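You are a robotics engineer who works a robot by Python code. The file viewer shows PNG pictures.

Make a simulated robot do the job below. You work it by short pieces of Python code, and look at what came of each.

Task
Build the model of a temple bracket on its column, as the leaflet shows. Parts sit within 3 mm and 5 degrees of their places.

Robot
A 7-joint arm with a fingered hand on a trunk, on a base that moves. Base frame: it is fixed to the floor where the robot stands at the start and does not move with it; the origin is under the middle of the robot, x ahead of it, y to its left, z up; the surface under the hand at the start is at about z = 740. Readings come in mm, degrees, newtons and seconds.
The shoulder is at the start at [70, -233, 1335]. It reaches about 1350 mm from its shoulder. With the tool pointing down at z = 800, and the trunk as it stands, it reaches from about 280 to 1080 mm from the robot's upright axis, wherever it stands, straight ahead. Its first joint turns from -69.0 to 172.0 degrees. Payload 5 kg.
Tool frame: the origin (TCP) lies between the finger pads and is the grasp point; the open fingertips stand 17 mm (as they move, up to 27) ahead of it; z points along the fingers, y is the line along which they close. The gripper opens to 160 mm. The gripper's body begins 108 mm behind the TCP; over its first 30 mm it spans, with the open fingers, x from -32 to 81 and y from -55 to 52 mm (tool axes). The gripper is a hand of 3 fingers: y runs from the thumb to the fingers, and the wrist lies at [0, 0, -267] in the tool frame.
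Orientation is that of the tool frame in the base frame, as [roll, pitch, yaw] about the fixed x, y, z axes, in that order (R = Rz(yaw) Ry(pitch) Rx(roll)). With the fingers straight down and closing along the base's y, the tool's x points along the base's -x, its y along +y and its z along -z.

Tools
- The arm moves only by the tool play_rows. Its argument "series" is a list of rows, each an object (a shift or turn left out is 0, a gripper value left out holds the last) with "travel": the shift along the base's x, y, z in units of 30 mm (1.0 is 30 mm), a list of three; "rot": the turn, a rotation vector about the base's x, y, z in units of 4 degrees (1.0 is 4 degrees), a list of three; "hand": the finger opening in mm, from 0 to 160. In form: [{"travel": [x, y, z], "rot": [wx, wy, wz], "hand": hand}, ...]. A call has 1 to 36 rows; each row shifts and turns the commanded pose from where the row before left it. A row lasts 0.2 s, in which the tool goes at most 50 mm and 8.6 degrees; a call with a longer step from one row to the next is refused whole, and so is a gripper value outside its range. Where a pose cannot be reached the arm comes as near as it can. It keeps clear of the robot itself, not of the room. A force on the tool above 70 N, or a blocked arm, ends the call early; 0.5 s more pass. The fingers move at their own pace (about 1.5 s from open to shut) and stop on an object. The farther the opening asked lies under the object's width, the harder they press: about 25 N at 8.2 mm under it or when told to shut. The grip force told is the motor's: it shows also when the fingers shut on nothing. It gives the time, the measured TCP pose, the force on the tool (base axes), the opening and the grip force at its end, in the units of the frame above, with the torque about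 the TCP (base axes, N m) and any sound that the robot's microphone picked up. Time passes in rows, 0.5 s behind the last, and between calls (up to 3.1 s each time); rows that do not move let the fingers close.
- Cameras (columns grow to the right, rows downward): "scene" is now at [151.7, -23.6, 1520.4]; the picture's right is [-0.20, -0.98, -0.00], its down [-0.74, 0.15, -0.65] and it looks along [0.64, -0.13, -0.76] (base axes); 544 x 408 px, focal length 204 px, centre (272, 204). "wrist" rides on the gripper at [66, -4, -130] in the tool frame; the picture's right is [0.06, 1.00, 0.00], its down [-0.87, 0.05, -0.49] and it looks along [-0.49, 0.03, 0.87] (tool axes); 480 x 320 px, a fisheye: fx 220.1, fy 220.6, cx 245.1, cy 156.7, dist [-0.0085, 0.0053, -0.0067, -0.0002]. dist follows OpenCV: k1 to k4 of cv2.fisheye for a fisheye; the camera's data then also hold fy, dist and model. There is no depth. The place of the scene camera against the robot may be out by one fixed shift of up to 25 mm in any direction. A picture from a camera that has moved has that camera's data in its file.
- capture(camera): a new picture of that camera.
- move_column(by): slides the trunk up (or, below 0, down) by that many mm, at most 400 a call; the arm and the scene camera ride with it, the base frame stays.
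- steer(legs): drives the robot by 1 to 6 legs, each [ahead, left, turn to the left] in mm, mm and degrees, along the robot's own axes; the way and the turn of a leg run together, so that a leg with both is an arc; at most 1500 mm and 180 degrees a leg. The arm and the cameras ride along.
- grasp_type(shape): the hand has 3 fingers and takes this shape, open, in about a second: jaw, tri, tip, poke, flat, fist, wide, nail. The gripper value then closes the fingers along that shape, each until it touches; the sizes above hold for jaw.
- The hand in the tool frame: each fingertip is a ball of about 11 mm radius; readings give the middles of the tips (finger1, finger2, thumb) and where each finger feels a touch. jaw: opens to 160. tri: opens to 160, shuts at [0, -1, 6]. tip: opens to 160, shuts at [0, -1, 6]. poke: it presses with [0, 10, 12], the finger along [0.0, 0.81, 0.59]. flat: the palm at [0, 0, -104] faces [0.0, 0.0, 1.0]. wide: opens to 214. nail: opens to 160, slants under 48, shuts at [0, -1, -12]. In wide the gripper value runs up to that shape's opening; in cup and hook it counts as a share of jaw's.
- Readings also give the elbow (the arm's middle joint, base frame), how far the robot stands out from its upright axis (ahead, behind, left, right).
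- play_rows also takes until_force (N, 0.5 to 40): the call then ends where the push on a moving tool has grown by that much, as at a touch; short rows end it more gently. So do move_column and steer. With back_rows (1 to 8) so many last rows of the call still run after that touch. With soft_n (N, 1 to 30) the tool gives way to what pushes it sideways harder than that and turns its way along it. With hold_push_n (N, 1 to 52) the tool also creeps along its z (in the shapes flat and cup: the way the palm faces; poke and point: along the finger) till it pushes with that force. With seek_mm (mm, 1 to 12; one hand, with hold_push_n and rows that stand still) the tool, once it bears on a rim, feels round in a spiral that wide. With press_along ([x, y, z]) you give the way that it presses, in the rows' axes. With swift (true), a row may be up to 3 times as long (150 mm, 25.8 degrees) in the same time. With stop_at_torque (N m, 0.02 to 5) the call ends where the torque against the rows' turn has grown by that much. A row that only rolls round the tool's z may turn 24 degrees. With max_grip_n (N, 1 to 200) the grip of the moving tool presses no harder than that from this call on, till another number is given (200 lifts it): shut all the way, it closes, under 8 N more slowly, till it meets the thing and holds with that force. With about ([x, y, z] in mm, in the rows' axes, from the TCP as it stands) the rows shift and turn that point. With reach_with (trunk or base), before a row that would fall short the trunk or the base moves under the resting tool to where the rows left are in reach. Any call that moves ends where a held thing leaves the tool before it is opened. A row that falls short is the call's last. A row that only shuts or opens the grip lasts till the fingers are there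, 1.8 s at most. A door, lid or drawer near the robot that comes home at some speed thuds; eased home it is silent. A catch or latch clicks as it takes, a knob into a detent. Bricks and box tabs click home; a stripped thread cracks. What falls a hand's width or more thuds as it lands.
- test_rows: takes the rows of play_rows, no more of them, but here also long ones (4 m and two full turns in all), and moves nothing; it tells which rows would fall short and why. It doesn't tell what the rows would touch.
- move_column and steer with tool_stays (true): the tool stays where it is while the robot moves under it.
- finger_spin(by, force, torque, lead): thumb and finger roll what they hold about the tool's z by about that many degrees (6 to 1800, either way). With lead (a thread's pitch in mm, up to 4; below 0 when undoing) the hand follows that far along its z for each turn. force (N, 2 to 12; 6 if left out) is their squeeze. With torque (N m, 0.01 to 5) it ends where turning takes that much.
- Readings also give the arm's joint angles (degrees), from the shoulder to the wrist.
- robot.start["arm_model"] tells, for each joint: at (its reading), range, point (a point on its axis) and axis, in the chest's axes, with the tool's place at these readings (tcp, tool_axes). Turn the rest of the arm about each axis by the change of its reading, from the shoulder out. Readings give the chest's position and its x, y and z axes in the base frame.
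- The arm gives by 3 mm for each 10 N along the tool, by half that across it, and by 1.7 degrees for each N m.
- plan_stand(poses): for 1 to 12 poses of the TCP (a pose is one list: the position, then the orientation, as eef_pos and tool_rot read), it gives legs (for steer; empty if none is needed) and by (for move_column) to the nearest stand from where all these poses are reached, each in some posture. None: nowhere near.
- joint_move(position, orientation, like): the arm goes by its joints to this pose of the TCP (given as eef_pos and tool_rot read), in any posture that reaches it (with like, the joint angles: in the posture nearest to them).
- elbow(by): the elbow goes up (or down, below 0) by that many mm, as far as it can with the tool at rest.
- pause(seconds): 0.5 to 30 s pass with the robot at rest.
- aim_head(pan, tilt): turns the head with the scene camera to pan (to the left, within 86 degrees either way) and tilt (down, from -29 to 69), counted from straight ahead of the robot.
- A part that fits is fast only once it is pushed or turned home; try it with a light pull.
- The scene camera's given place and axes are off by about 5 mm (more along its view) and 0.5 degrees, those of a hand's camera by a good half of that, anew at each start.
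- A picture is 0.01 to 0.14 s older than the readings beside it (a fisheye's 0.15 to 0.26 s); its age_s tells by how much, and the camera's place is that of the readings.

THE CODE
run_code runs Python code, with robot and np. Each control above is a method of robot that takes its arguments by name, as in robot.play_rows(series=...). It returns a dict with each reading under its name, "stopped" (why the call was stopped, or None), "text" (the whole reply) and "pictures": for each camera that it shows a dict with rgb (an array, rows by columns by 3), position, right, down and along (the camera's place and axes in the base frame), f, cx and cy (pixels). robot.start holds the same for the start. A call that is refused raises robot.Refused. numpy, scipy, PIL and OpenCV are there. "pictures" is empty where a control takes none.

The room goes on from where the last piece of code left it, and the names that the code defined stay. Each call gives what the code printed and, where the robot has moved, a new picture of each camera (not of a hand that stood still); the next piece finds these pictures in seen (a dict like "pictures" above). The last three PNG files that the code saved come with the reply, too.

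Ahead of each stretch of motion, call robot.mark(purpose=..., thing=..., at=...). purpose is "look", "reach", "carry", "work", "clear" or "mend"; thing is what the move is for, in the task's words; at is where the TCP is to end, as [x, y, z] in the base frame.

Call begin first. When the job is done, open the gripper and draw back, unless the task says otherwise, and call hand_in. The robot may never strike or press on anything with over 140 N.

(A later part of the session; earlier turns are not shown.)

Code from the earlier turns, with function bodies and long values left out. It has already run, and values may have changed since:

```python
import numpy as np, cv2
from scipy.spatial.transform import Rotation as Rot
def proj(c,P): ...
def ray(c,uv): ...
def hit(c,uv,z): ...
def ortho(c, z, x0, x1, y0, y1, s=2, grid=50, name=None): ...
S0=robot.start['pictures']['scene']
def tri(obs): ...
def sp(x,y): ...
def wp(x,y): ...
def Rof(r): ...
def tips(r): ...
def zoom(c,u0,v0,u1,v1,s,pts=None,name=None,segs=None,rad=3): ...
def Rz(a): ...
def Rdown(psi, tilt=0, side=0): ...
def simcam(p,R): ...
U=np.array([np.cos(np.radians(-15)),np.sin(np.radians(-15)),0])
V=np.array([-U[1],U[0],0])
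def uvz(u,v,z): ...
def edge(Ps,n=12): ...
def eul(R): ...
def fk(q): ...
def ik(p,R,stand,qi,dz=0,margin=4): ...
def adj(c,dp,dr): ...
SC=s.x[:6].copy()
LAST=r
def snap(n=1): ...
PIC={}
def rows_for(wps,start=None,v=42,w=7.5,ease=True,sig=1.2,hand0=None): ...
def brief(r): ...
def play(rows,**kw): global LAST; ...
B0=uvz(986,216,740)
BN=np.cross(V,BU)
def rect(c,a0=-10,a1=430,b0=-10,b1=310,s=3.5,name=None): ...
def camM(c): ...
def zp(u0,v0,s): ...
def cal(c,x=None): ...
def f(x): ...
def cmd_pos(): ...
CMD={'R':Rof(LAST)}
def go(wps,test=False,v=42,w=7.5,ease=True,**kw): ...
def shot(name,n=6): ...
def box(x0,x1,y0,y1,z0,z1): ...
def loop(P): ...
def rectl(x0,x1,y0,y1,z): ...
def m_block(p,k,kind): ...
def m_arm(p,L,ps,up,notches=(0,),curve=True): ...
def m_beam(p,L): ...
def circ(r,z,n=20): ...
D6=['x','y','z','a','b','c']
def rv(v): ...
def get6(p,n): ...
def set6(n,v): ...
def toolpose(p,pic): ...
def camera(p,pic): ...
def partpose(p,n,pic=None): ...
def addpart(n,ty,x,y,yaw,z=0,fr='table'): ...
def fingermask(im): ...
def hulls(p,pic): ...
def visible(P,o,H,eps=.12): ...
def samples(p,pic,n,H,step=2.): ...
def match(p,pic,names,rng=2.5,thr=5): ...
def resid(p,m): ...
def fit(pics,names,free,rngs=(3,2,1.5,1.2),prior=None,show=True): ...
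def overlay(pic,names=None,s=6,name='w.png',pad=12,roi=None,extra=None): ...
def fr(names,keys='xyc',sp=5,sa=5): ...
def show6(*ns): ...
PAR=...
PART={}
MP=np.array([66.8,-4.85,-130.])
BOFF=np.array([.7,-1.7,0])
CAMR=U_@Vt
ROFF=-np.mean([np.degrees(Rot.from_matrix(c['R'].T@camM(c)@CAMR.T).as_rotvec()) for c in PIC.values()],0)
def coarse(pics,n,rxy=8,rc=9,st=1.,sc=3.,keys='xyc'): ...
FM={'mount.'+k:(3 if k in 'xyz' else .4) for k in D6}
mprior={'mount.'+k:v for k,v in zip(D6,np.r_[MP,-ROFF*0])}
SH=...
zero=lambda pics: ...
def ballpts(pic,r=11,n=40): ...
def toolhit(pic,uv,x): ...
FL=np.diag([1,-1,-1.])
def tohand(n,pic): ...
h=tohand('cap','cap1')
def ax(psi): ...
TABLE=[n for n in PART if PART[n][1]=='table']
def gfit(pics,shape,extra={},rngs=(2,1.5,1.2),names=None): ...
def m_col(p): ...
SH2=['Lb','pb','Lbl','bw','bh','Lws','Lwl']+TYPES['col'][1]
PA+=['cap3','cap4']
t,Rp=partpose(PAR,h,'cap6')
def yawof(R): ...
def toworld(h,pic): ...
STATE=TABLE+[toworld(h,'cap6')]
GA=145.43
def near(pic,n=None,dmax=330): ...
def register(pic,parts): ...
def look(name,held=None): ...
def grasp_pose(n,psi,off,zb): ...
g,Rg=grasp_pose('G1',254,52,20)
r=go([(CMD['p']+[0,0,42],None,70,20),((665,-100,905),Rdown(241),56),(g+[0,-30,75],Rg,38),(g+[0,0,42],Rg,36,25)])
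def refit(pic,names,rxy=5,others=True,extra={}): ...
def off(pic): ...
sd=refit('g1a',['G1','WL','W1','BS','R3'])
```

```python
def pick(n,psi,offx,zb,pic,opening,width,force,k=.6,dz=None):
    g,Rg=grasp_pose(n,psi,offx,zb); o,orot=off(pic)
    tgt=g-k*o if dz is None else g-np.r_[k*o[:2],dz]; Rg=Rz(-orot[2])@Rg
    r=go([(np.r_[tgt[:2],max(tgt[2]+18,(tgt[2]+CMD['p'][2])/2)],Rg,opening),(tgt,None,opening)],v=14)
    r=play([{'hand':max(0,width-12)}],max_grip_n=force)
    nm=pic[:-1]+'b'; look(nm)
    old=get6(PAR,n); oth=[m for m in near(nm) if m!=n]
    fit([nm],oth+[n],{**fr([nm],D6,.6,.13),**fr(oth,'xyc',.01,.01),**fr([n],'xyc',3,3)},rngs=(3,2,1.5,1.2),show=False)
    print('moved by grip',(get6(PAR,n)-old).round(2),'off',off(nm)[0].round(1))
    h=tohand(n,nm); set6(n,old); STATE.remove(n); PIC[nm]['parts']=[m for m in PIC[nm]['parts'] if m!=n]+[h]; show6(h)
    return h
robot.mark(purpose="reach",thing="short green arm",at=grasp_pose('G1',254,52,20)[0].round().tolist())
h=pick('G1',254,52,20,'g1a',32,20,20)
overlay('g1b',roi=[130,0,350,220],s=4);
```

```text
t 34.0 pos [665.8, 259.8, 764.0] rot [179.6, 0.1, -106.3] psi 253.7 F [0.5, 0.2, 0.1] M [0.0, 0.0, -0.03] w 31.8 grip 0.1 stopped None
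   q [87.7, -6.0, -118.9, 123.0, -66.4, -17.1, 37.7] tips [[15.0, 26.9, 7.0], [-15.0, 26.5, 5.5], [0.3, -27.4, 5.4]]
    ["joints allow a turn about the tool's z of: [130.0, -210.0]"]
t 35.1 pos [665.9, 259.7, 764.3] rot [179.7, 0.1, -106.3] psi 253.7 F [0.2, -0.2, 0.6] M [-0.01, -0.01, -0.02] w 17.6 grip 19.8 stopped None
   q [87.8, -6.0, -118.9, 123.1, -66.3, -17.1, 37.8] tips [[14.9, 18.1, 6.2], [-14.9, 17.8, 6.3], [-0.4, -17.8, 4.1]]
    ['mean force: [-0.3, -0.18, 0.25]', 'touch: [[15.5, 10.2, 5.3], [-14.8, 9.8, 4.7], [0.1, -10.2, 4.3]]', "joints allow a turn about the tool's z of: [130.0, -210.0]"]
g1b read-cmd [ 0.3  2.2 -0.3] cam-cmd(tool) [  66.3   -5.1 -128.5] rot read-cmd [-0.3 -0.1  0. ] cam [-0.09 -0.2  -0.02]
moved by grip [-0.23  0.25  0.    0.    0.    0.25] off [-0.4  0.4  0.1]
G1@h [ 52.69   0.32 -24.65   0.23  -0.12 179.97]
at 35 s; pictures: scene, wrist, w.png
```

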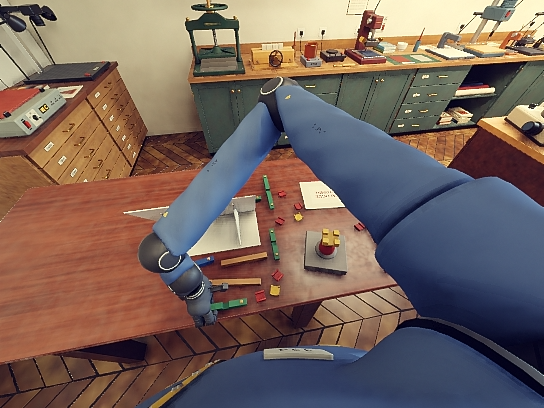

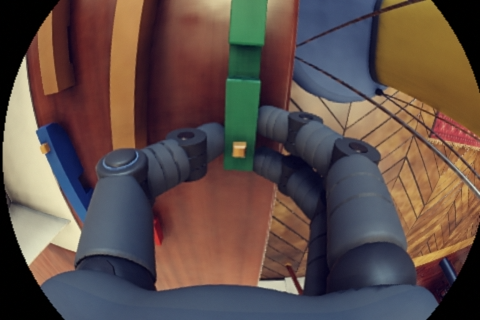

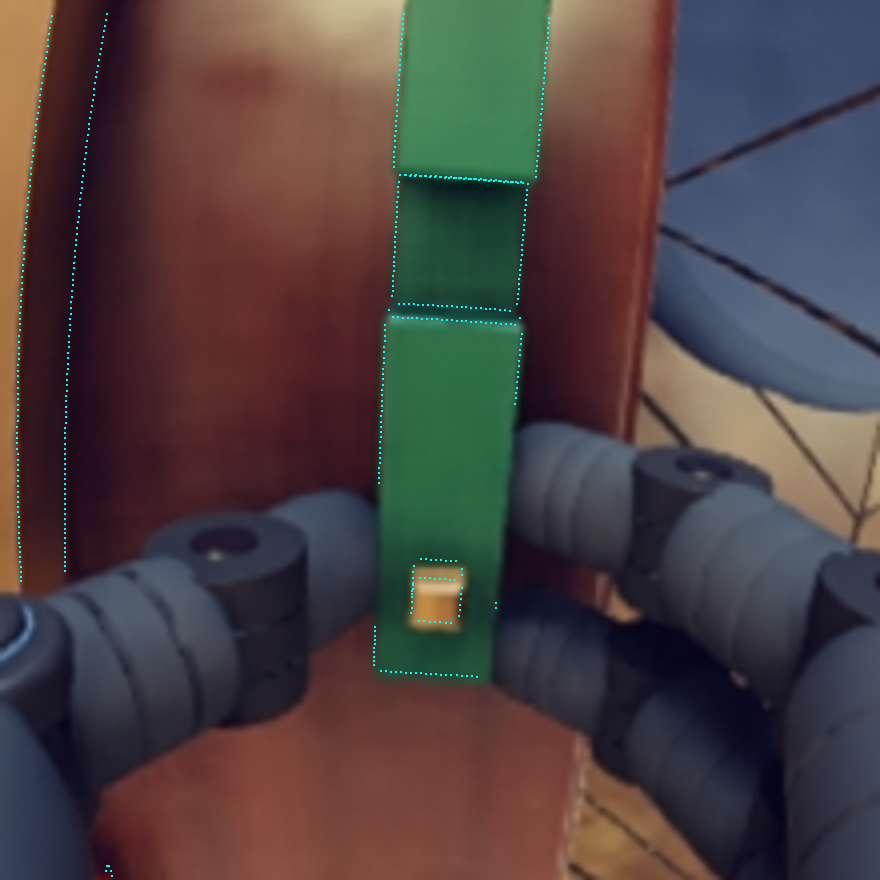

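```python
st=np.array([277.2,206.3,-14.5]); qn=np.array(LAST['joint angles'])
tests=[((628,-184,905),325),((600,-200,1000),325),((587,-157,990),325),((640,-259,985),235),((640,-259,985),325),((755,-272,985),325),((508,-397,757),254),((587,-496,757),345),((1073,-28,765),252),((1081,-149,765),345),((788,339,757),255),((622,34,757),240),((622,34,900),240)]
for dz in (0,120,170):
    print(dz)
    for p,ps in tests:
        q,e,pts=ik(p,Rdown(ps),st,qn,dz,margin=1); print('  ',p,ps,q.round(),round(e,1))
```

```text
0
   (628, -184, 905) 325 [ 121.   48. -146.  143.  -54.  -10.  -78.] 7.3
   (600, -200, 1000) 325 [ 135.   54. -146.  143.  -60.    8.  -83.] 41.9
   (587, -157, 990) 325 [ 132.   46. -146.  143.  -55.    8.  -77.] 62.3
   (640, -259, 985) 235 [ 112.   69. -116.  142.  -81.    1.    2.] 0.0
   (640, -259, 985) 325 [ 112.   69. -116.  142.  -81.    1.  -88.] 0.0
   (755, -272, 985) 325 [ 116.   58. -123.  128.  -73.    5.  -93.] 0.0
   (508, -397, 757) 254 [  86.   90. -121.  129.  -61.  -21.  -55.] 0.0
   (587, -496, 757) 345 [  94.   85. -124.  114.  -61.  -12. -153.] 0.0
   (1073, -28, 765) 252 [  96.   12. -129.   82.  -53.   11.  -15.] 0.0
   (1081, -149, 765) 345 [ 102.   13. -146.   81.  -38.   19. -108.] 0.0
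   (788, 339, 757) 255 [  88.  -11. -117.  104.  -64.   -8.   24.] 0.0
   (622, 34, 757) 240 [  89.   20. -129.  137.  -61.  -28.   36.] 0.0
   (622, 34, 900) 240 [ 123.    1. -146.  143.  -29.   -9.   42.] 26.7
120
   (628, -184, 905) 325 [  99.   51. -137.  136.  -56.  -23.  -84.] 0.0
   (600, -200, 1000) 325 [ 117.   53. -146.  143.  -56.  -13.  -83.] 11.8
   (587, -157, 990) 325 [ 114.   46. -146.  143.  -52.  -14.  -77.] 28.4
   (640, -259, 985) 235 [ 103.   66. -125.  137.  -70.  -13.   -3.] 0.0
   (640, -259, 985) 325 [ 105.   65. -128.  137.  -68.  -12.  -93.] 0.0
   (755, -272, 985) 325 [ 112.   53. -138.  124.  -58.   -4.  -95.] 0.0
   (508, -397, 757) 254 [  86.   79. -140.  119.  -41.  -24.  -59.] 0.0
   (587, -496, 757) 345 [  95.   73. -146.  106.  -40.  -11. -153.] 0.0
   (1073, -28, 765) 252 [  88.    7. -135.   73.  -45.   10.  -16.] 0.0
   (1081, -149, 765) 345 [  91.   11. -146.   72.  -36.   17. -111.] 0.0
   (788, 339, 757) 255 [  80.  -13. -125.   95.  -58.  -12.   18.] 0.0
   (622, 34, 757) 240 [  79.   19. -135.  126.  -53.  -35.   25.] 0.0
   (622, 34, 900) 240 [  91.   20. -128.  139.  -63.  -27.   38.] 0.0
170
   (628, -184, 905) 325 [  98.   47. -144.  133.  -47.  -26.  -87.] 0.0
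   (600, -200, 1000) 325 [ 100.   59. -131.  142.  -64.  -21.  -84.] 0.0
   (587, -157, 990) 325 [ 107.   45. -146.  143.  -51.  -24.  -77.] 6.1
   (640, -259, 985) 235 [ 100.   64. -130.  134.  -64.  -17.   -5.] 0.0
   (640, -259, 985) 325 [ 103.   62. -134.  134.  -61.  -17.  -95.] 0.0
   (755, -272, 985) 325 [ 111.   48. -145.  122.  -49.   -6.  -95.] 0.0
   (508, -397, 757) 254 [  84.   73. -146.  115.  -31.  -23.  -59.] 0.0
   (587, -496, 757) 345 [  88.   69. -146.  102.  -33.  -10. -152.] 0.0
   (1073, -28, 765) 252 [  84.    5. -138.   68.  -42.   11.  -16.] 0.0
   (1081, -149, 765) 345 [  87.   10. -146.   67.  -35.   16. -112.] 0.0
   (788, 339, 757) 255 [  77.  -14. -128.   91.  -55.  -13.   15.] 0.0
   (622, 34, 757) 240 [  76.   18. -137.  121.  -48.  -36.   20.] 0.0
   (622, 34, 900) 240 [  86.   19. -130.  135.  -60.  -30.   34.] 0.0
at 35 s; pictures: none, as the robot has not moved
```

```python
for back,dz in ((110,0),(140,0),(110,80)):
    print(back,dz); s2=st-np.r_[back*ax(-14.5)[:2],0]
    for p,ps in tests:
        q,e,pts=ik(p,Rdown(ps),s2,qn,dz,margin=3); print('  ',p,ps,q.round(),round(e,1))
```

```text
110 0
   (628, -184, 905) 325 [ 111.   52. -129.  131.  -65.   -4.  -85.] 0.0
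   (600, -200, 1000) 325 [ 116.   59. -119.  136.  -76.    4.  -85.] 0.0
   (587, -157, 990) 325 [ 114.   55. -119.  140.  -74.    3.  -78.] 0.0
   (640, -259, 985) 235 [ 113.   61. -118.  128.  -77.    4.   -6.] 0.0
   (640, -259, 985) 325 [ 116.   61. -123.  128.  -75.    4.  -95.] 0.0
   (755, -272, 985) 325 [ 122.   47. -137.  114.  -62.   12.  -99.] 0.0
   (508, -397, 757) 254 [  95.   79. -128.  119.  -60.  -14.  -52.] 0.0
   (587, -496, 757) 345 [ 108.   70. -144.  104.  -53.   -2. -149.] 0.0
   (1073, -28, 765) 252 [  95.    3. -138.   61.  -48.   25.  -20.] 0.0
   (1081, -149, 765) 345 [  95.    8. -144.   58.  -43.   30. -118.] 0.0
   (788, 339, 757) 255 [  90.   -9. -118.   94.  -62.   -2.   13.] 0.0
   (622, 34, 757) 240 [  92.   24. -127.  127.  -59.  -19.   22.] 0.0
   (622, 34, 900) 240 [ 103.   27. -118.  135.  -66.   -7.   29.] 0.0
140 0
   (628, -184, 905) 325 [ 112.   49. -131.  127.  -62.   -2.  -87.] 0.0
   (600, -200, 1000) 325 [ 116.   57. -121.  132.  -75.    5.  -87.] 0.0
   (587, -157, 990) 325 [ 115.   53. -120.  136.  -73.    4.  -80.] 0.0
   (640, -259, 985) 235 [ 113.   59. -119.  124.  -76.    5.   -8.] 0.0
   (640, -259, 985) 325 [ 117.   58. -125.  124.  -72.    6.  -97.] 0.0
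   (755, -272, 985) 325 [ 124.   42. -142.  110.  -57.   15.  -99.] 0.0
   (508, -397, 757) 254 [  97.   76. -130.  116.  -59.  -12.  -52.] 0.0
   (587, -496, 757) 345 [ 107.   67. -144.  101.  -52.    0. -149.] 0.0
   (1073, -28, 765) 252 [  94.   -0. -142.   55.  -45.   31.  -20.] 0.0
   (1081, -149, 765) 345 [  93.    5. -144.   50.  -45.   34. -122.] 0.0
   (788, 339, 757) 255 [  90.   -8. -119.   91.  -61.    0.   10.] 0.0
   (622, 34, 757) 240 [  92.   25. -126.  124.  -58.  -17.   19.] 0.0
   (622, 34, 900) 240 [ 103.   28. -118.  132.  -66.   -5.   26.] 0.0
110 80
   (628, -184, 905) 325 [ 108.   47. -138.  127.  -54.  -10.  -88.] 0.0
   (600, -200, 1000) 325 [ 111.   57. -126.  134.  -69.   -4.  -87.] 0.0
   (587, -157, 990) 325 [ 109.   52. -126.  137.  -67.   -7.  -80.] 0.0
   (640, -259, 985) 235 [ 108.   60. -124.  125.  -70.   -3.   -7.] 0.0
   (640, -259, 985) 325 [ 113.   58. -131.  126.  -65.   -2.  -96.] 0.0
   (755, -272, 985) 325 [ 119.   43. -144.  112.  -52.    8.  -98.] 0.0
   (508, -397, 757) 254 [  95.   71. -141.  114.  -46.  -15.  -53.] 0.0
   (587, -496, 757) 345 [  98.   66. -144.   99.  -44.   -3. -149.] 0.0
   (1073, -28, 765) 252 [  89.    0. -142.   55.  -43.   26.  -20.] 0.0
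   (1081, -149, 765) 345 [  88.    6. -144.   50.  -42.   30. -120.] 0.0
   (788, 339, 757) 255 [  85.  -10. -123.   88.  -57.   -4.   10.] 0.0
   (622, 34, 757) 240 [  86.   22. -131.  120.  -53.  -23.   17.] 0.0
   (622, 34, 900) 240 [  97.   25. -123.  131.  -62.  -14.   26.] 0.0
at 35 s; pictures: none, as the robot has not moved
```

```python
def place_pose(h,pos,yaw,psi):
    """TCP pose (tool straight down, near psi) that puts held part h at pos/yaw"""
    d=get6(PAR,h); per=90 if PART[h][0] in('yel','cap') else 180
    ps=yaw-d[5]; ps=psi+((ps-psi+per/2)%per-per/2); R=Rdown(ps)
    return np.array(pos,float)-R@FL@d[:3],R
pp,Rp=place_pose(h,[671,-214.2,862],GA,325); print(pp,yawof(Rp))
robot.mark(purpose="carry",thing="short green arm",at=pp.round().tolist())
mid=np.r_[pp[:2],928]+120*ax(-14.5)
r=go([(CMD['p']+[0,0,45],None,None,20),((700,80,900),Rdown(280),None),(mid,Rp,None)])
r=robot.steer(legs=[[-120,0,0]]); LAST=r; brief(r); print(r['robot x, y, heading'])
CMD['R']=Rz(r['robot x, y, heading'][2]+14.5)@CMD['R']; CMD['p']=cmd_pos(); print(CMD['p'])
r=go([(np.r_[pp[:2],915],Rp,None),(np.r_[pp[:2],904],None,None)],v=8)
look('g1c',h); overlay('g1c',roi=[130,0,370,220],s=5);
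```

```text
[ 627.4194937  -184.59155409  886.65111677] -34.53744242561757
t 38.9 pos [743.1, -214.0, 926.5] rot [179.6, 0.1, -34.8] psi 325.2 F [-0.2, 0.0, -0.3] M [0.02, 0.0, -0.01] w 17.0 grip 19.8 stopped None
   q [112.6, 51.4, -126.0, 131.5, -67.9, -1.1, -84.4] tips [[14.9, 18.1, 6.2], [-14.9, 17.8, 6.3], [-0.4, -17.8, 4.1]]
    ['touch: [[14.9, 9.7, 5.8], [-15.2, 9.6, 5.3], [-0.2, -9.3, 4.6]]', "joints allow a turn about the tool's z of: [250.0, -80.0]"]
t 40.2 pos [631.7, -184.3, 923.9] rot [179.6, 0.1, -34.7] psi 325.3 F [-0.2, 0.0, -0.2] M [0.01, 0.03, 0.0] w 17.0 grip 19.7 stopped None
   q [112.5, 51.3, -126.0, 131.3, -67.9, -1.3, -84.4] tips [[14.9, 18.1, 6.2], [-14.9, 17.8, 6.3], [-0.4, -17.8, 4.1]]
    ['touch: [[14.8, 10.3, 6.6], [-14.4, 10.7, 5.5], [0.3, -9.8, 4.1]]']
[160.1, 231.8, -14.7]
[ 628.48079681 -183.65128542  926.93333333]
t 41.5 pos [627.9, -185.0, 903.4] rot [179.7, 0.1, -34.6] psi 325.4 F [-0.2, 0.5, 0.2] M [0.0, 0.03, -0.02] w 16.9 grip 19.9 stopped None
   q [110.2, 51.3, -126.4, 130.8, -66.9, -3.6, -85.0] tips [[14.9, 18.1, 6.2], [-14.9, 17.8, 6.3], [-0.1, -19.3, 3.6]]
    ['touch: [[15.3, 10.0, 6.3], [-15.1, 8.9, 5.3], [-0.3, -10.6, 3.7]]', "joints allow a turn about the tool's z of: [260.0, -80.0]"]
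g1c read-cmd [ 0.5 -0.4 -0.6] cam-cmd(tool) [  67.9   -4.8 -130.4] rot read-cmd [-0.3  -0.1   0.06] cam [-0.08  0.01  0.12]
at 42 s; pictures: scene, wrist, w.png
```

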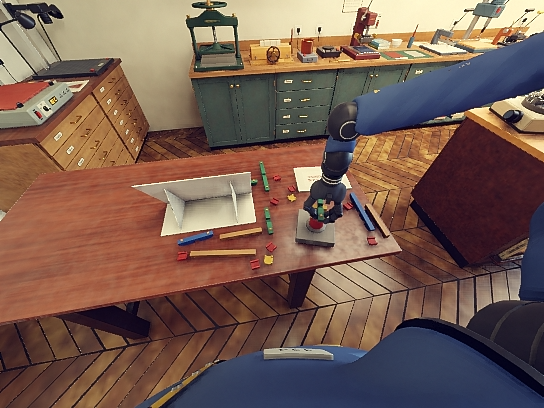

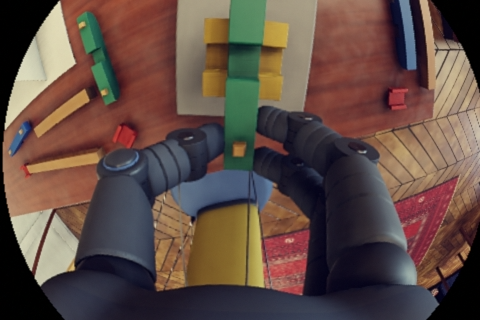

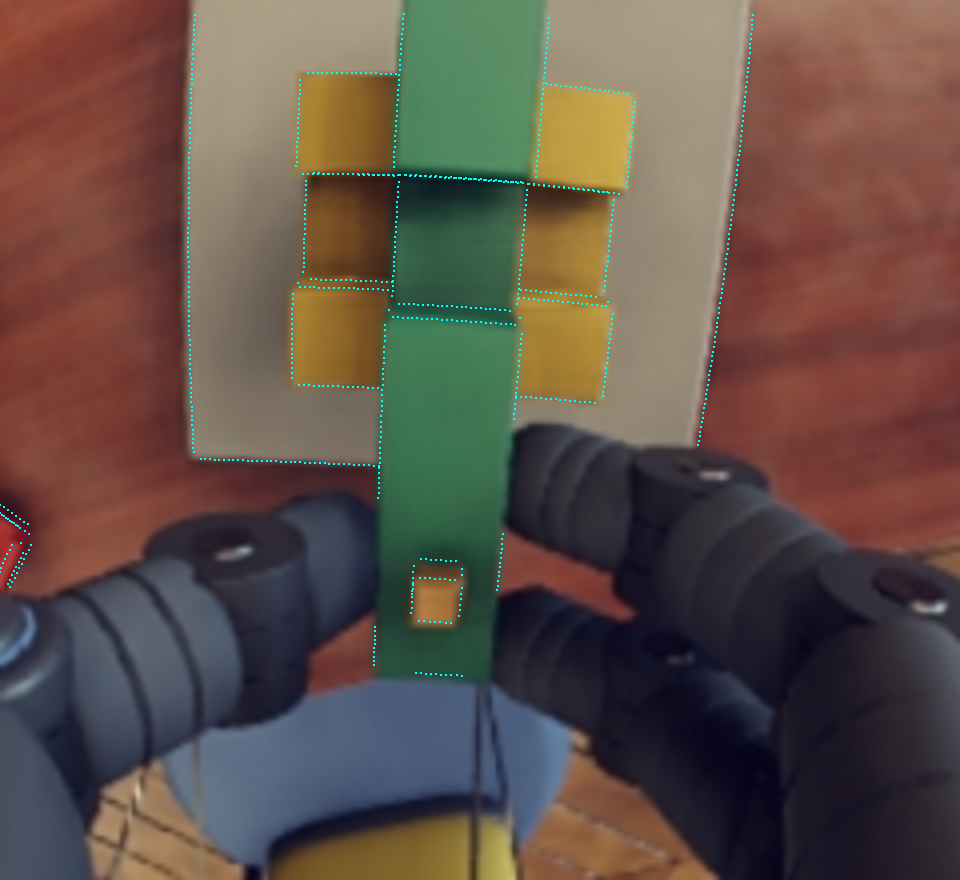

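```python
PIC['g1c']['mask'][172:,150:330]=True
PIC['g1a']['mask'][:,280:]=True
PA+=['cap5','cap6','g1a','g1b','g1c']
def gfit(pics,shape,extra={},rngs=(2,1.5,1.2),names=None,prior={}):
    names=names or sorted({n for p in pics for n in PIC[p]['parts']})
    free={**FM,**fr(pics,D6,.7,.13),'tz':2,**{k:(4 if k[0]=='L' else 1.5) for k in shape}}
    for n in names: free.update(fr([n],'xyc') if PART[n][1]=='table' else fr([n],D6,2,1) if PART[n][1]=='tool' else fr([n],'xyzc',1,1))
    free.update(extra)
    return fit(pics,names,free,prior={**mprior,**zero(pics),'tz':740,**prior},rngs=rngs)
SH2=[k for k in SH2 if k not in('colh','th')]
sd=gfit(PA,SH+SH2+['pw'])
show6('mount','g1a','g1b','g1c','COL','cap@m','cap@h',h); print({k:float(round(PAR[k],1)) for k in SH+SH2+['tz','pw']})
def rel(h,pic,ref='cap@m',yaw=None):
    t,R=partpose(PAR,h,pic); t0,R0=partpose(PAR,ref); Rm=Rz(GA)
    print('held in model axes',(Rm.T@(t-t0)).round(2),'yaw',round((yawof(R)-yawof(R0)+45)%90-45,2),'tilt(x,y)',np.degrees((Rm.T@R[:,2])[:2]).round(2),'off',off(pic)[0].round(1))
rel(h,'g1c')
overlay('g1c',roi=[190,0,310,180],s=5);
```

```text
fit n 11470 med|r| 0.19
mount [  63.72   -0.24 -130.43    0.03   -0.24   -0.22]
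g1a [-0.53  1.29  0.59 -0.05 -0.02  0.06]
g1b [-0.45 -0.12  0.03  0.02 -0.02 -0.02]
g1c [ 0.1   0.12 -0.44  0.02  0.04 -0.04]
COL [ 670.88 -213.78    0.      0.      0.    -34.69]
cap@m [ 670.75 -214.29  839.85    0.      0.    -34.55]
cap@h [ -0.36  -0.08 -24.58  -0.04   1.67  90.2 ]
G1@h [ 51.78  -0.17 -24.77   0.29   1.48 179.98]
{'cw': 58.2, 'ch': 35.1, 'chf': 23.4, 'csl': 20.9, 'cht': 13.2, 'cwb': 42.2, 'sw': 32.2, 'sh': 18.8, 'shf': 11.0, 'ssl': 21.4, 'sht': 10.9, 'swb': 24.3, 'aw': 20.1, 'ah': 25.1, 'nw': 21.0, 'nd': 13.3, 'he': 12.9, 'pt': 7.8, 'ph': 6.6, 'Ls': 144.3, 'ps': 54.2, 'Ll': 240.2, 'pl': 102.2, 'Lb': 143.7, 'pb': 54.2, 'Lbl': 221.8, 'bw': 20.1, 'bh': 22.7, 'Lws': 180.3, 'Lwl': 269.1, 'plw': 159.0, 'plh': 34.3, 'colr': 28.4, 'coldz': 4.7, 'colri': 24.9, 'tw': 16.1, 'tz': 740.1, 'pw': 7.0}
held in model axes [ 0.65  0.19 38.87] yaw -0.16 tilt(x,y) [-1.47  0.04] off [ 0.3  0.2 -0.5]
at 42 s; pictures: w.png
```

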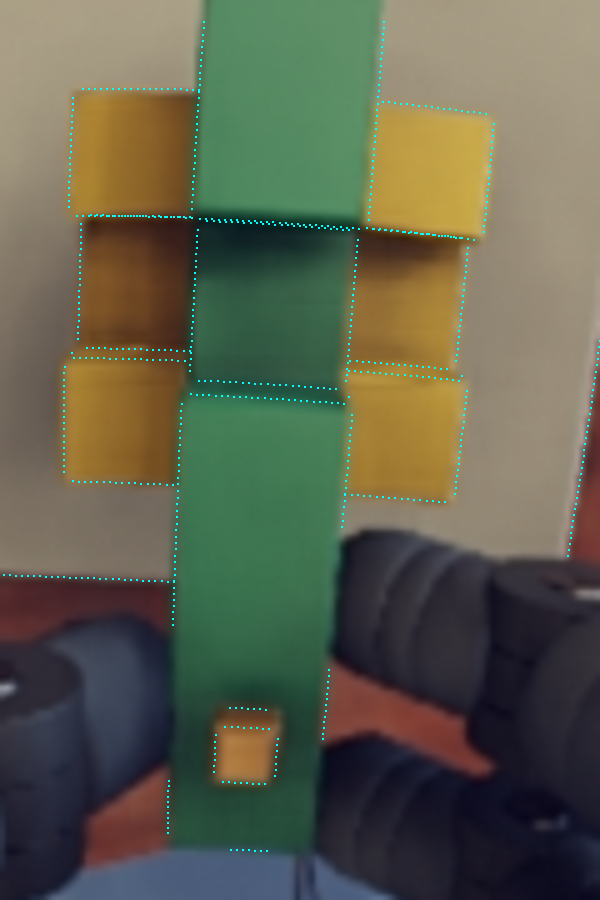

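```python
def level(h,pics,sig=.25):
    PAR[h+'.a']=0.;PAR[h+'.b']=0.
    fit(pics,[h],{**fr([h],'xyzc',2,2),**fr([h],'ab',1,sig)},rngs=(2,1.5,1.2),show=False); show6(h)
level(h,['g1b','g1c']); rel(h,'g1c')
def lower(dz,f=4,v=2.5,dxy=(0,0),dyaw=0):
    p=CMD['p']+np.r_[dxy,0]; R=Rz(dyaw)@CMD['R'] if dyaw else None
    first=min(dz,v)
    return go([(p-[0,0,first],R,None,max(v,np.hypot(first,np.linalg.norm(dxy))+.01)),(p-[0,0,dz],None,None,v)],ease=False,until_force=f)
r=lower(19,4)
look('g1d',h); PIC['g1d']['mask'][172:,150:330]=True
def loc(pic,sp=1.,sa=.13):
    fit([pic],[n for n in near(pic,dmax=420) if PART[n][1]!='tool'],fr([pic],D6,sp,sa),rngs=(3,2,1.5,1.2),show=False)
loc('g1d'); rel(h,'g1d')
```

```text
G1@h [ 52.21  -0.26 -24.08   0.02   0.29 180.02]
held in model axes [ 0.22  0.28 39.55] yaw -0.12 tilt(x,y) [-0.28 -0.23] off [ 0.3  0.2 -0.5]
t 43.8 pos [626.8, -184.8, 887.1] rot [179.6, -0.1, -34.7] psi 325.3 F [-0.8, 0.2, 2.6] M [-0.03, -0.03, 0.01] w 17.0 grip 20.1 stopped stopped in row 8: the force on the tool changed by as much as was asked; the commanded pose now lies on the row's line, as far along as the tool got
   q [107.6, 51.5, -125.5, 130.1, -67.0, -5.5, -85.5] tips [[14.9, 18.1, 6.2], [-14.9, 17.8, 6.3], [-0.1, -19.3, 3.6]]
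    ['touch: [[15.7, 11.4, 5.4], [-15.1, 10.6, 6.0], [0.4, -10.3, 5.1]]', "joints allow a turn about the tool's z of: [260.0, -80.0]", "stopped in row 8: the force on the tool changed by as much as was asked; the commanded pose now lies on the row's line, as far along as the tool got"]
   cmd now [ 627.2 -184.8  887.8]
g1d read-cmd [-0.4 -0.  -0.7] cam-cmd(tool) [  67.9   -5.1 -129.2] rot read-cmd [-0.4   0.1   0.16] cam [-0.25  0.11  0.19]
held in model axes [ 0.06  0.31 22.11] yaw -0.23 tilt(x,y) [-0.23 -0.21] off [ 0.6  0.4 -1.8]
at 44 s; pictures: scene, wrist
```

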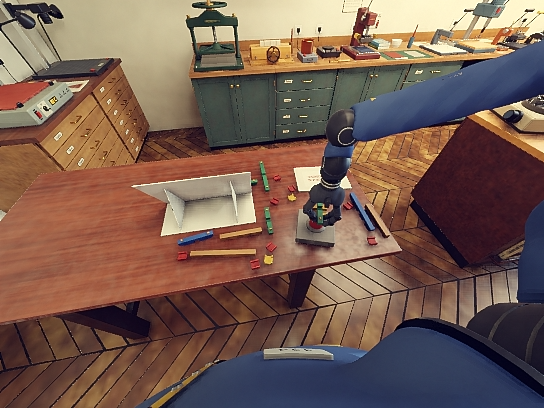

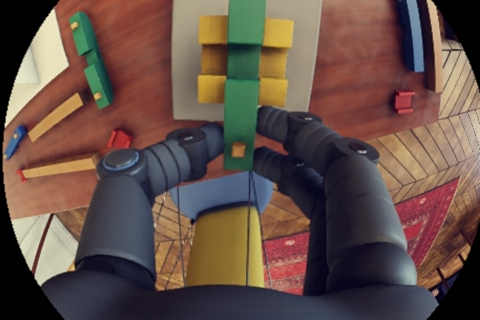

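```python
cs=camera(PAR,'start')
tip=hit(cs,wp(867,430),744); d=ray(cs,wp(884,667)); top=cs['position']+d*((B0-3*BN-cs['position'])@BN)/(d@BN)
f1=hit(cs,wp(776,385),744)
for nm,p in [('tip',tip),('top',top),('foot corner',f1)]: print(nm,round(p@U),round(p@V),round(p[2]))
S0c=adj(S0,SC[:3],SC[3:])
for nm,uv in [('ltip',(333,470)),('rtip',(626,488)),('lcorner',(235,477)),('rcorner',(726,505))]:
    p=hit(S0c,sp(*uv),744); print(nm,round(p@U),round(p@V))
for nm,uv,x in [('f dist',(304,118),26),('f mid',(357,147),28),('t dist',(185,135),12),('t mid',(119,159),15)]:
    print(nm,toolhit('g1b',np.array(uv,float),x).round(1),toolhit('g1b',np.array(uv,float),x+2).round(1))
g,Rg=grasp_pose('BS',264,52,19.5); print(g,g@U,g@V)
```

```text
tip 802 301 744
top 872 310 936
foot corner 790 218 744
ltip 806 551
rtip 803 301
lcorner 793 630
rcorner 790 215
f dist [ 26.   35.5 -16.7] [ 28.   33.6 -22.7]
f mid [ 28.   50.6 -53.7] [ 30.   47.7 -58. ]
t dist [ 12.  -30.9 -18.4] [ 14.  -29.7 -22.7]
t mid [ 15.  -54.6 -53.4] [ 17.  -52.4 -56.6]
[848.98199496 324.06546228 765.43696185] 736.1793214878377 532.7559086693459
at 44 s; pictures: none, as the robot has not moved
```

```python
def release(h,pic,opening,thing,up=40):
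    n=toworld(h,pic); STATE.append(n)
    robot.mark(purpose="clear",thing=thing,at=(CMD['p']+[0,0,up]).round().tolist())
    play([{'hand':opening}]); return n
release(h,'g1d',32,"short green arm")
robot.mark(purpose="reach",thing="short blue arm",at=g.round().tolist())
r=go([(CMD['p']+[0,0,45],None,None,18),((690,20,915),Rdown(298),None),(g+[-20,-35,80],Rg,34),(g+[0,0,42],Rg,34,25)])
if r:
    look('bsa'); refit('bsa',['BS','R3']); show6('bsa','BS','R3'); print(off('bsa')); overlay('bsa',roi=[100,0,400,200],s=3)
```

```text
t 45.0 pos [626.8, -184.7, 886.6] rot [179.8, 0.1, -34.8] psi 325.2 F [-0.2, 0.7, 0.1] M [-0.01, -0.05, -0.01] w 34.3 grip 0.0 stopped None
   q [107.5, 51.5, -125.5, 130.1, -67.0, -5.4, -85.6] tips [[14.3, 28.7, 6.2], [-14.8, 26.1, 6.3], [0.0, -27.9, 3.3]]
    ['mean force: [-0.51, 0.55, 1.13]', "joints allow a turn about the tool's z of: [260.0, -80.0]"]
t 49.9 pos [851.0, 325.8, 807.1] rot [179.3, 0.1, -95.9] psi 264.1 F [-0.5, -0.6, 0.4] M [0.01, 0.0, 0.01] w 35.5 grip 0.1 stopped None
   q [91.5, -6.2, -111.6, 88.0, -68.3, 2.5, -4.3] tips [[15.0, 27.0, 4.6], [-15.8, 27.1, 6.1], [0.0, -28.6, 4.2]]
    ["joints allow a turn about the tool's z of: [180.0, -190.0]"]
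bsa read-cmd [ 2.   1.7 -0.3] cam-cmd(tool) [  66.2   -8.4 -128.7] rot read-cmd [-0.7  -0.1  -0.17] cam [-0.46 -0.03 -0.11]
fit n 275 med|r| 0.26
bsa [ 0.03 -0.03  0.57 -0.02 -0.    0.01]
BS [844.87 271.92   0.     0.     0.    84.03]
R3 [784.22 339.6    0.     0.     0.    73.8 ]
(array([1.13426858, 1.2507322 , 0.02548699]), array([0.03239257, 0.61914741, 0.13852792]))
at 50 s; pictures: scene, wrist, w.png
```

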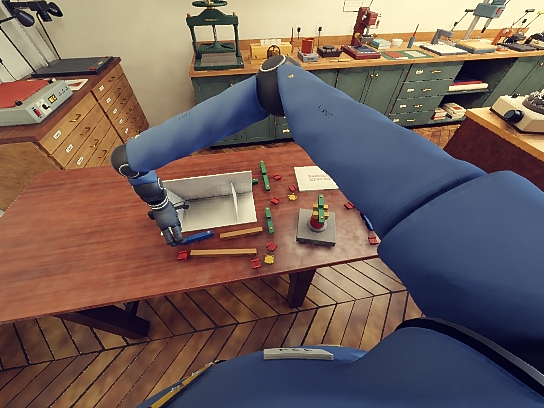

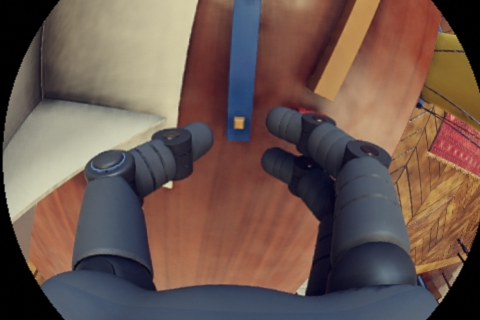

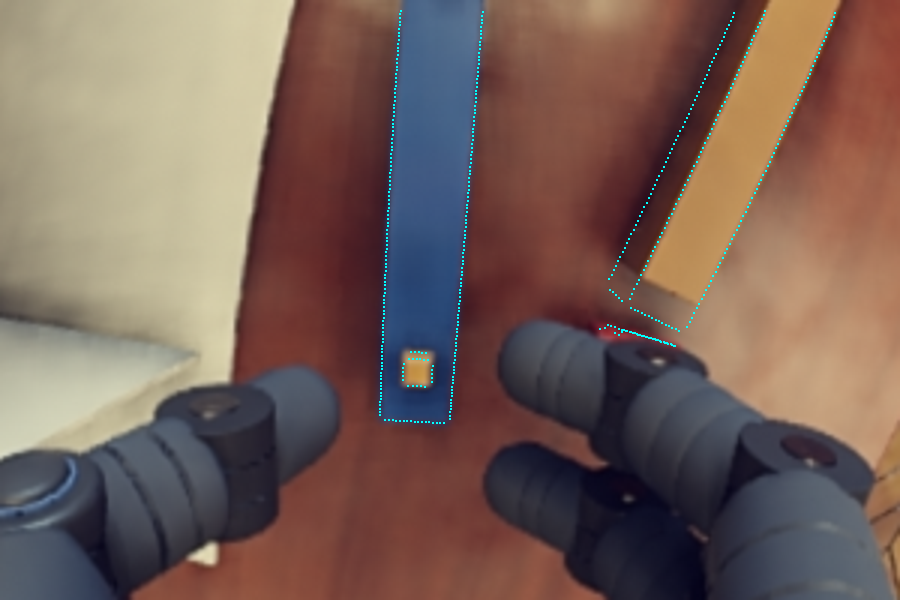

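```python
PAR['Lwl']=261; PAR['WL.x']-=4*np.cos(np.radians(66.3)); PAR['WL.y']-=4*np.sin(np.radians(66.3))
h=pick('BS',264,52,19.5,'bsa',32,20,20)
level(h,['bsb'])
overlay('bsb',roi=[170,0,350,200],s=4);
```

```text
t 51.4 pos [849.6, 321.3, 764.6] rot [179.3, 0.1, -95.9] psi 264.1 F [-0.5, -0.2, -0.5] M [-0.03, -0.01, 0.0] w 31.1 grip 0.1 stopped None
   q [88.6, -6.6, -113.5, 85.9, -66.6, 0.6, -5.7] tips [[15.0, 27.0, 4.6], [-15.8, 27.1, 6.1], [-0.3, -27.7, 5.4]]
    ["joints allow a turn about the tool's z of: [180.0, -180.0]"]
t 52.7 pos [849.5, 321.2, 764.4] rot [179.3, 0.1, -95.9] psi 264.1 F [-0.4, 0.0, 0.6] M [0.0, 0.01, -0.01] w 19.3 grip 19.7 stopped None
   q [88.6, -6.5, -113.5, 86.0, -66.6, 0.6, -5.7] tips [[15.4, 17.8, 4.9], [-15.2, 17.8, 4.9], [-0.3, -18.7, 4.5]]
    ['mean force: [0.09, -0.1, -0.03]', 'touch: [[14.6, 10.6, 5.2], [-14.9, 10.4, 5.5], [0.3, -9.5, 3.7]]', "joints allow a turn about the tool's z of: [180.0, -180.0]"]
bsb read-cmd [ 0.4 -1.7 -1. ] cam-cmd(tool) [  68.2   -7.2 -128.7] rot read-cmd [-0.7  -0.1  -0.21] cam [-0.36 -0.16 -0.27]
moved by grip [-0.16  1.47  0.    0.    0.   -0.52] off [ 1.9 -0.2 -0.2]
BS@h [ 49.8   -0.97 -25.02   0.53  -0.04 179.37]
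BS@h [ 48.67  -1.15 -27.2    0.03   0.09 179.37]
at 53 s; pictures: scene, wrist, w.png
```

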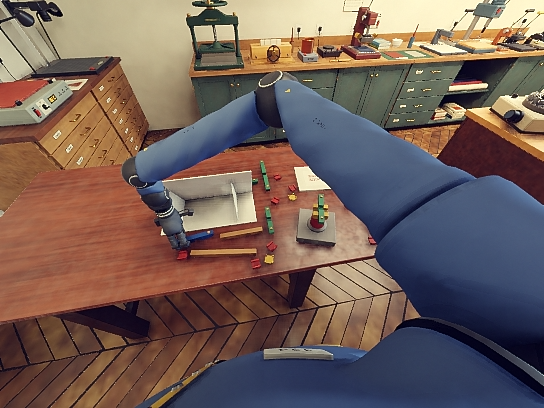

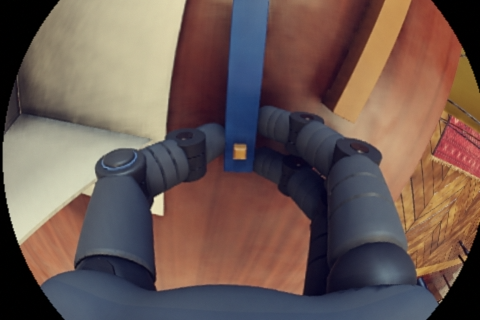

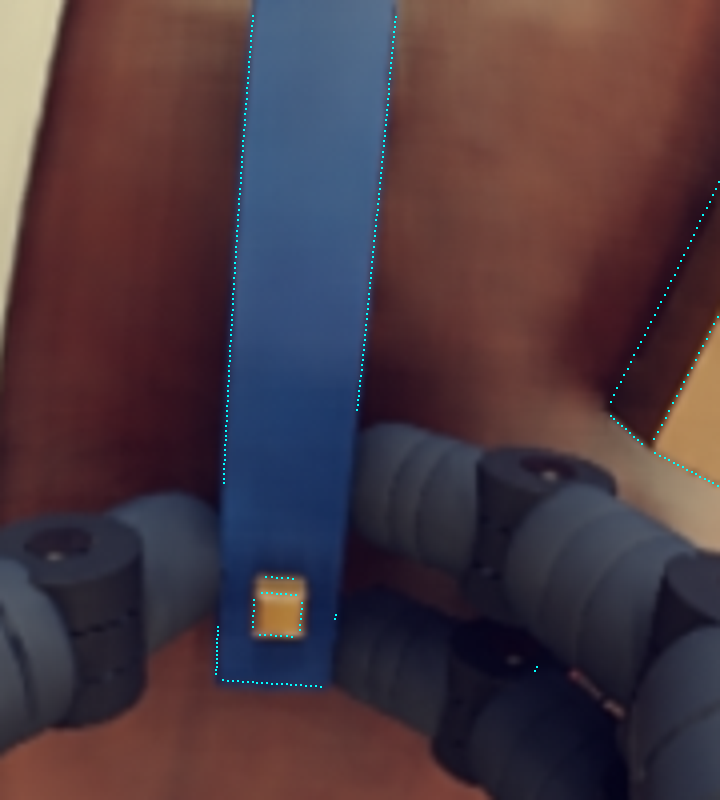

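```python
def level(h,pics,z=None,sz=.5,sig=.25):
    PAR[h+'.a']=0.;PAR[h+'.b']=0.
    if z is not None: PAR[h+'.z']=z
    fit(pics,[h],{**fr([h],'xyc',2,2),**fr([h],'ab',1,sig),h+'.z':sz},rngs=(2.5,1.5,1.2),show=False); show6(h)
level(h,['bsb'],-24.7,.2)
ZC=839.85; Z1=ZC+22
def carry(h,pos,yaw,psi,hover,via,thing,lift=45,over=22,vdown=9,comp=(0,0,0)):
    pp,Rp=place_pose(h,pos,yaw,psi); pp=pp+comp
    robot.mark(purpose="carry",thing=thing,at=pp.round().tolist())
    wps=[(CMD['p']+[0,0,lift],None,None,20)]+via+[(pp+[0,0,hover+over],Rp,None),(pp+[0,0,hover+over*.5],Rp,None,14),(pp+[0,0,hover],Rp,None,vdown*.6)]
    return go(wps)
r=carry(h,np.r_[get6(PAR,'cap@m')[:2],Z1],GA+90,235,27,[((790,200,880),Rdown(255),None),((715,-90,945),Rdown(238),None)],"short blue arm")
if r:
    look('bsc',h); loc('bsc'); level(h,['bsb','bsc'],-24.7,.3); rel(h,'bsc'); overlay('bsc',roi=[130,0,370,200],s=5)
```

```text
BS@h [ 49.83  -1.23 -24.8    0.04   0.11 179.3 ]
t 57.7 pos [698.9, -173.4, 912.7] rot [179.6, -0.1, -123.7] psi 236.3 F [-0.2, 0.6, -1.2] M [0.01, -0.03, 0.01] w 18.9 grip 20.1 stopped None
   q [106.4, 47.5, -118.6, 122.8, -70.6, 0.7, 1.8] tips [[15.4, 18.3, 5.7], [-15.2, 17.8, 4.9], [-0.3, -18.7, 4.5]]
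    ['touch: [[14.6, 9.7, 5.9], [-14.7, 9.9, 5.0], [0.3, -11.1, 4.1]]', "joints allow a turn about the tool's z of: [170.0, -170.0]"]
bsc read-cmd [-0.6  0.2 -0.9] cam-cmd(tool) [  65.5   -6.6 -128.5] rot read-cmd [-0.4   0.1  -0.17] cam [-0.15  0.04 -0.21]
BS@h [ 49.85  -1.06 -24.88   0.     0.18 178.98]
held in model axes [ 0.25  0.27 47.74] yaw -0.18 tilt(x,y) [-0.45  0.26] off [-0.5 -0.  -1.1]
at 58 s; pictures: scene, wrist, w.png
```

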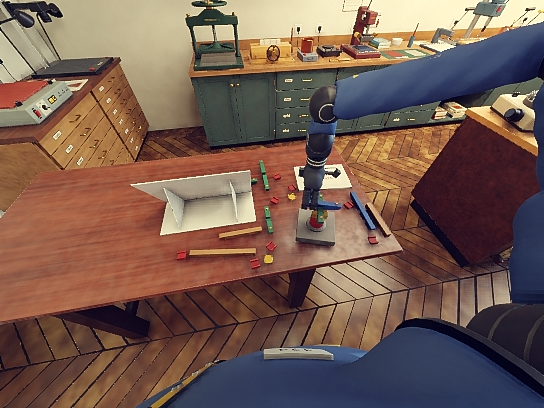

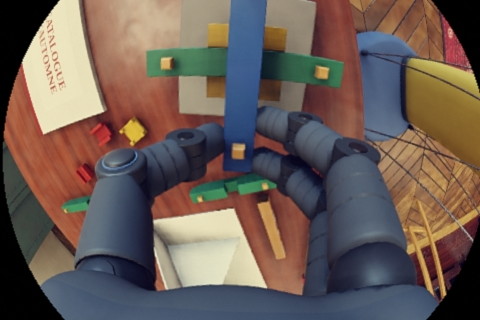

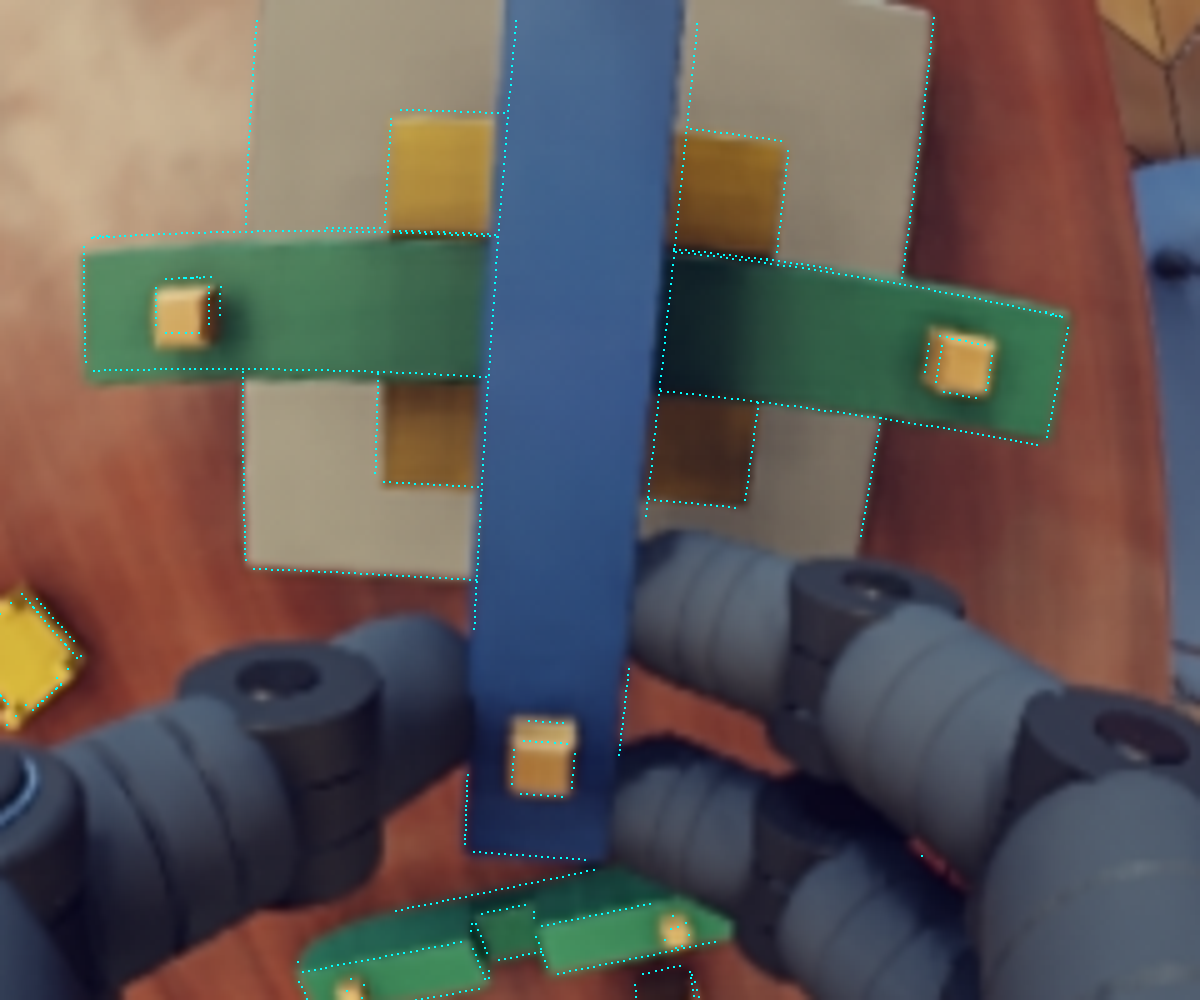

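```python
PAR[h+'.y']=-0.2; PAR[h+'.c']=180
ms=['cap@m','G1@m']
def fitview(pic,h,ms,sp=1.,sz=.3,sc=1.5,hz=.3,rngs=(3.5,2.5,1.5,1.2),tilt=.25):
    ns=[n for n in near(pic,dmax=420)]
    free={**fr([pic],D6,1.,.13),**fr(ms,'xyc',sp,sc),**{m+'.z':sz for m in ms}}
    if h: free.update({**fr([h],'xyc',2,2),**fr([h],'ab',1,tilt),h+'.z':hz})
    return fit([pic],ns,free,rngs=rngs,show=False)
def mshow(*ns,ref='cap@m'):
    for n in ns:
        t,R=partpose(PAR,n); print(n,(Rz(GA).T@(t-partpose(PAR,ref)[0])).round(2),'yaw',round((yawof(R)-GA+45)%90-45,2))
fitview('bsc',h,ms); show6(h,'cap@m'); mshow(*ms); rel(h,'bsc'); overlay('bsc',roi=[130,0,370,200],s=5);
```

```text
BS@h [ 49.81  -0.03 -25.01   0.01   0.26 179.59]
cap@m [ 670.99 -213.55  839.54    0.      0.    -33.61]
cap@m [0. 0. 0.] yaw 0.96
G1@m [-0.33  0.35 22.85] yaw 1.24
held in model axes [-1.13  0.81 48.17] yaw -0.5 tilt(x,y) [-0.5   0.29] off [-0.2  0.  -0.9]
at 58 s; pictures: w.png
```

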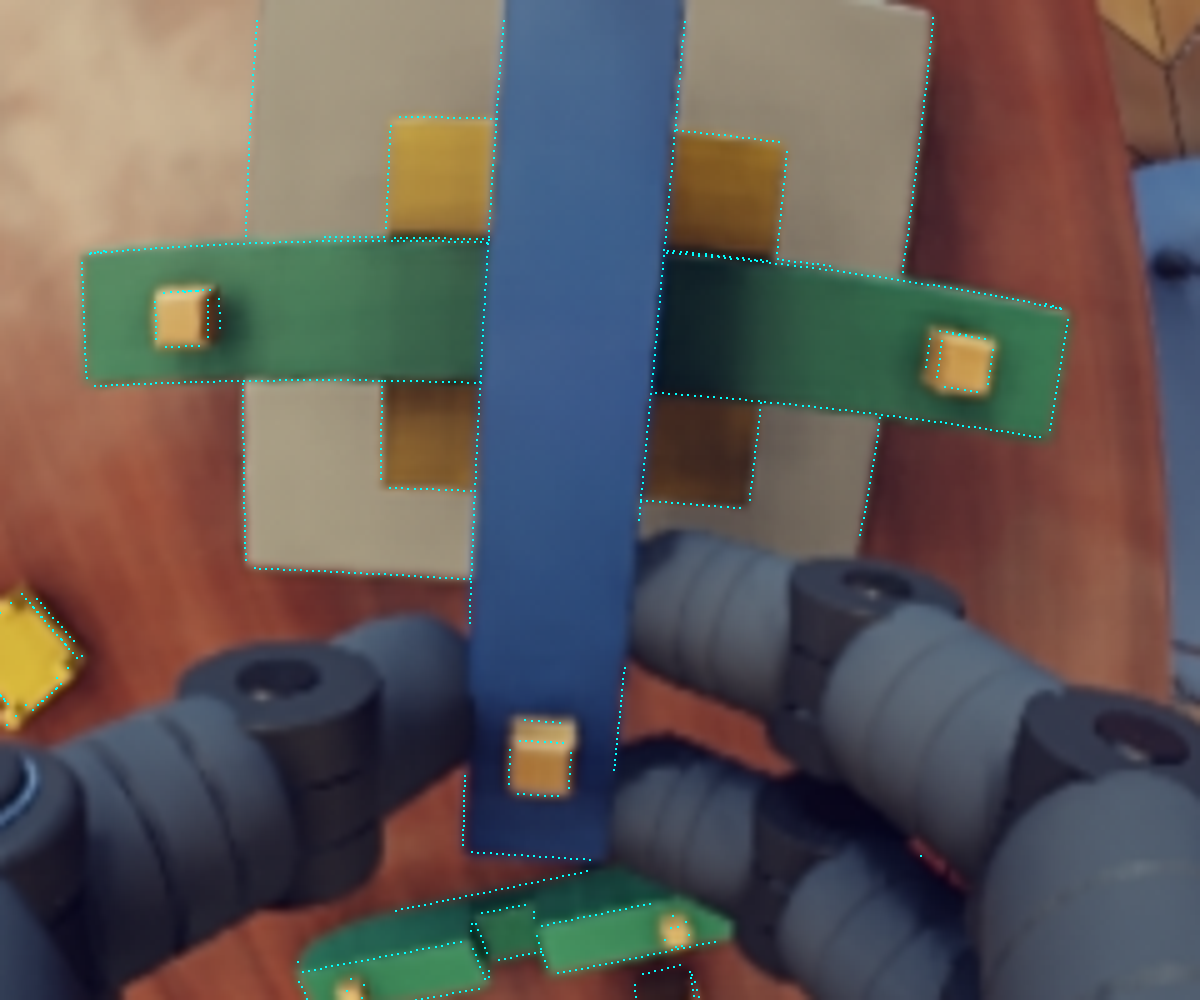

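```python
def lower(dz,f=4,v=2.5,dm=(0,0),dyaw=0,pivot=None,first=.6):
    d=Rz(GA)@np.r_[dm,0]; p=CMD['p']+d; R=None
    if dyaw:
        R=Rz(dyaw)@CMD['R']
        if pivot is not None:
            a=CMD['p']-pivot; a[2]=0; p=p+Rz(dyaw)@a-a
    wps=[]
    if np.linalg.norm(p-CMD['p'])>1e-3 or dyaw: wps=[(p-[0,0,first],R,None,np.linalg.norm(p-[0,0,first]-CMD['p'])+1e-3)]
    n=max(1,int(np.ceil((dz-first)/v))); wps.append((p-[0,0,dz],None,None,(dz-(first if wps else 0))/n+1e-3))
    return go(wps,ease=False,until_force=f)
r=lower(28,4,dm=(0.95,-0.5))
look('bsd',h); fitview('bsd',h,ms); show6(h,'cap@m'); mshow(*ms); rel(h,'bsd')
```

```text
t 60.9 pos [698.1, -171.9, 888.4] rot [179.6, -0.1, -123.7] psi 236.3 F [0.5, 1.9, 1.4] M [-0.02, 0.04, -0.01] w 18.8 grip 20.1 stopped stopped in row 12: the force on the tool changed by as much as was asked; the commanded pose now lies on the row's line, as far along as the tool got
   q [104.3, 47.0, -119.6, 121.9, -69.1, -1.4, 1.3] tips [[15.3, 17.6, 4.7], [-15.2, 17.8, 4.9], [-0.3, -18.7, 4.5]]
    ['touch: [[15.8, 10.4, 6.0], [-15.1, 10.6, 5.0], [-0.2, -10.4, 4.6]]', "joints allow a turn about the tool's z of: [170.0, -170.0]", "stopped in row 12: the force on the tool changed by as much as was asked; the commanded pose now lies on the row's line, as far along as the tool got"]
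   cmd now [ 698.3 -172.3  888.4]
bsd read-cmd [-0.2  0.4  0. ] cam-cmd(tool) [  65.8   -6.8 -129.4] rot read-cmd [-0.4   0.1  -0.17] cam [-0.23  0.1  -0.18]
BS@h [ 49.89   0.25 -24.97  -0.     0.35 179.81]
cap@m [ 671.17 -213.27  839.39    0.      0.    -33.77]
cap@m [0. 0. 0.] yaw 0.8
G1@m [ 0.19  0.02 23.45] yaw 1.17
held in model axes [ 0.13 -0.74 23.27] yaw -0.1 tilt(x,y) [-0.54  0.22] off [ 0.8  1.3 -0.8]
at 61 s; pictures: scene, wrist
```

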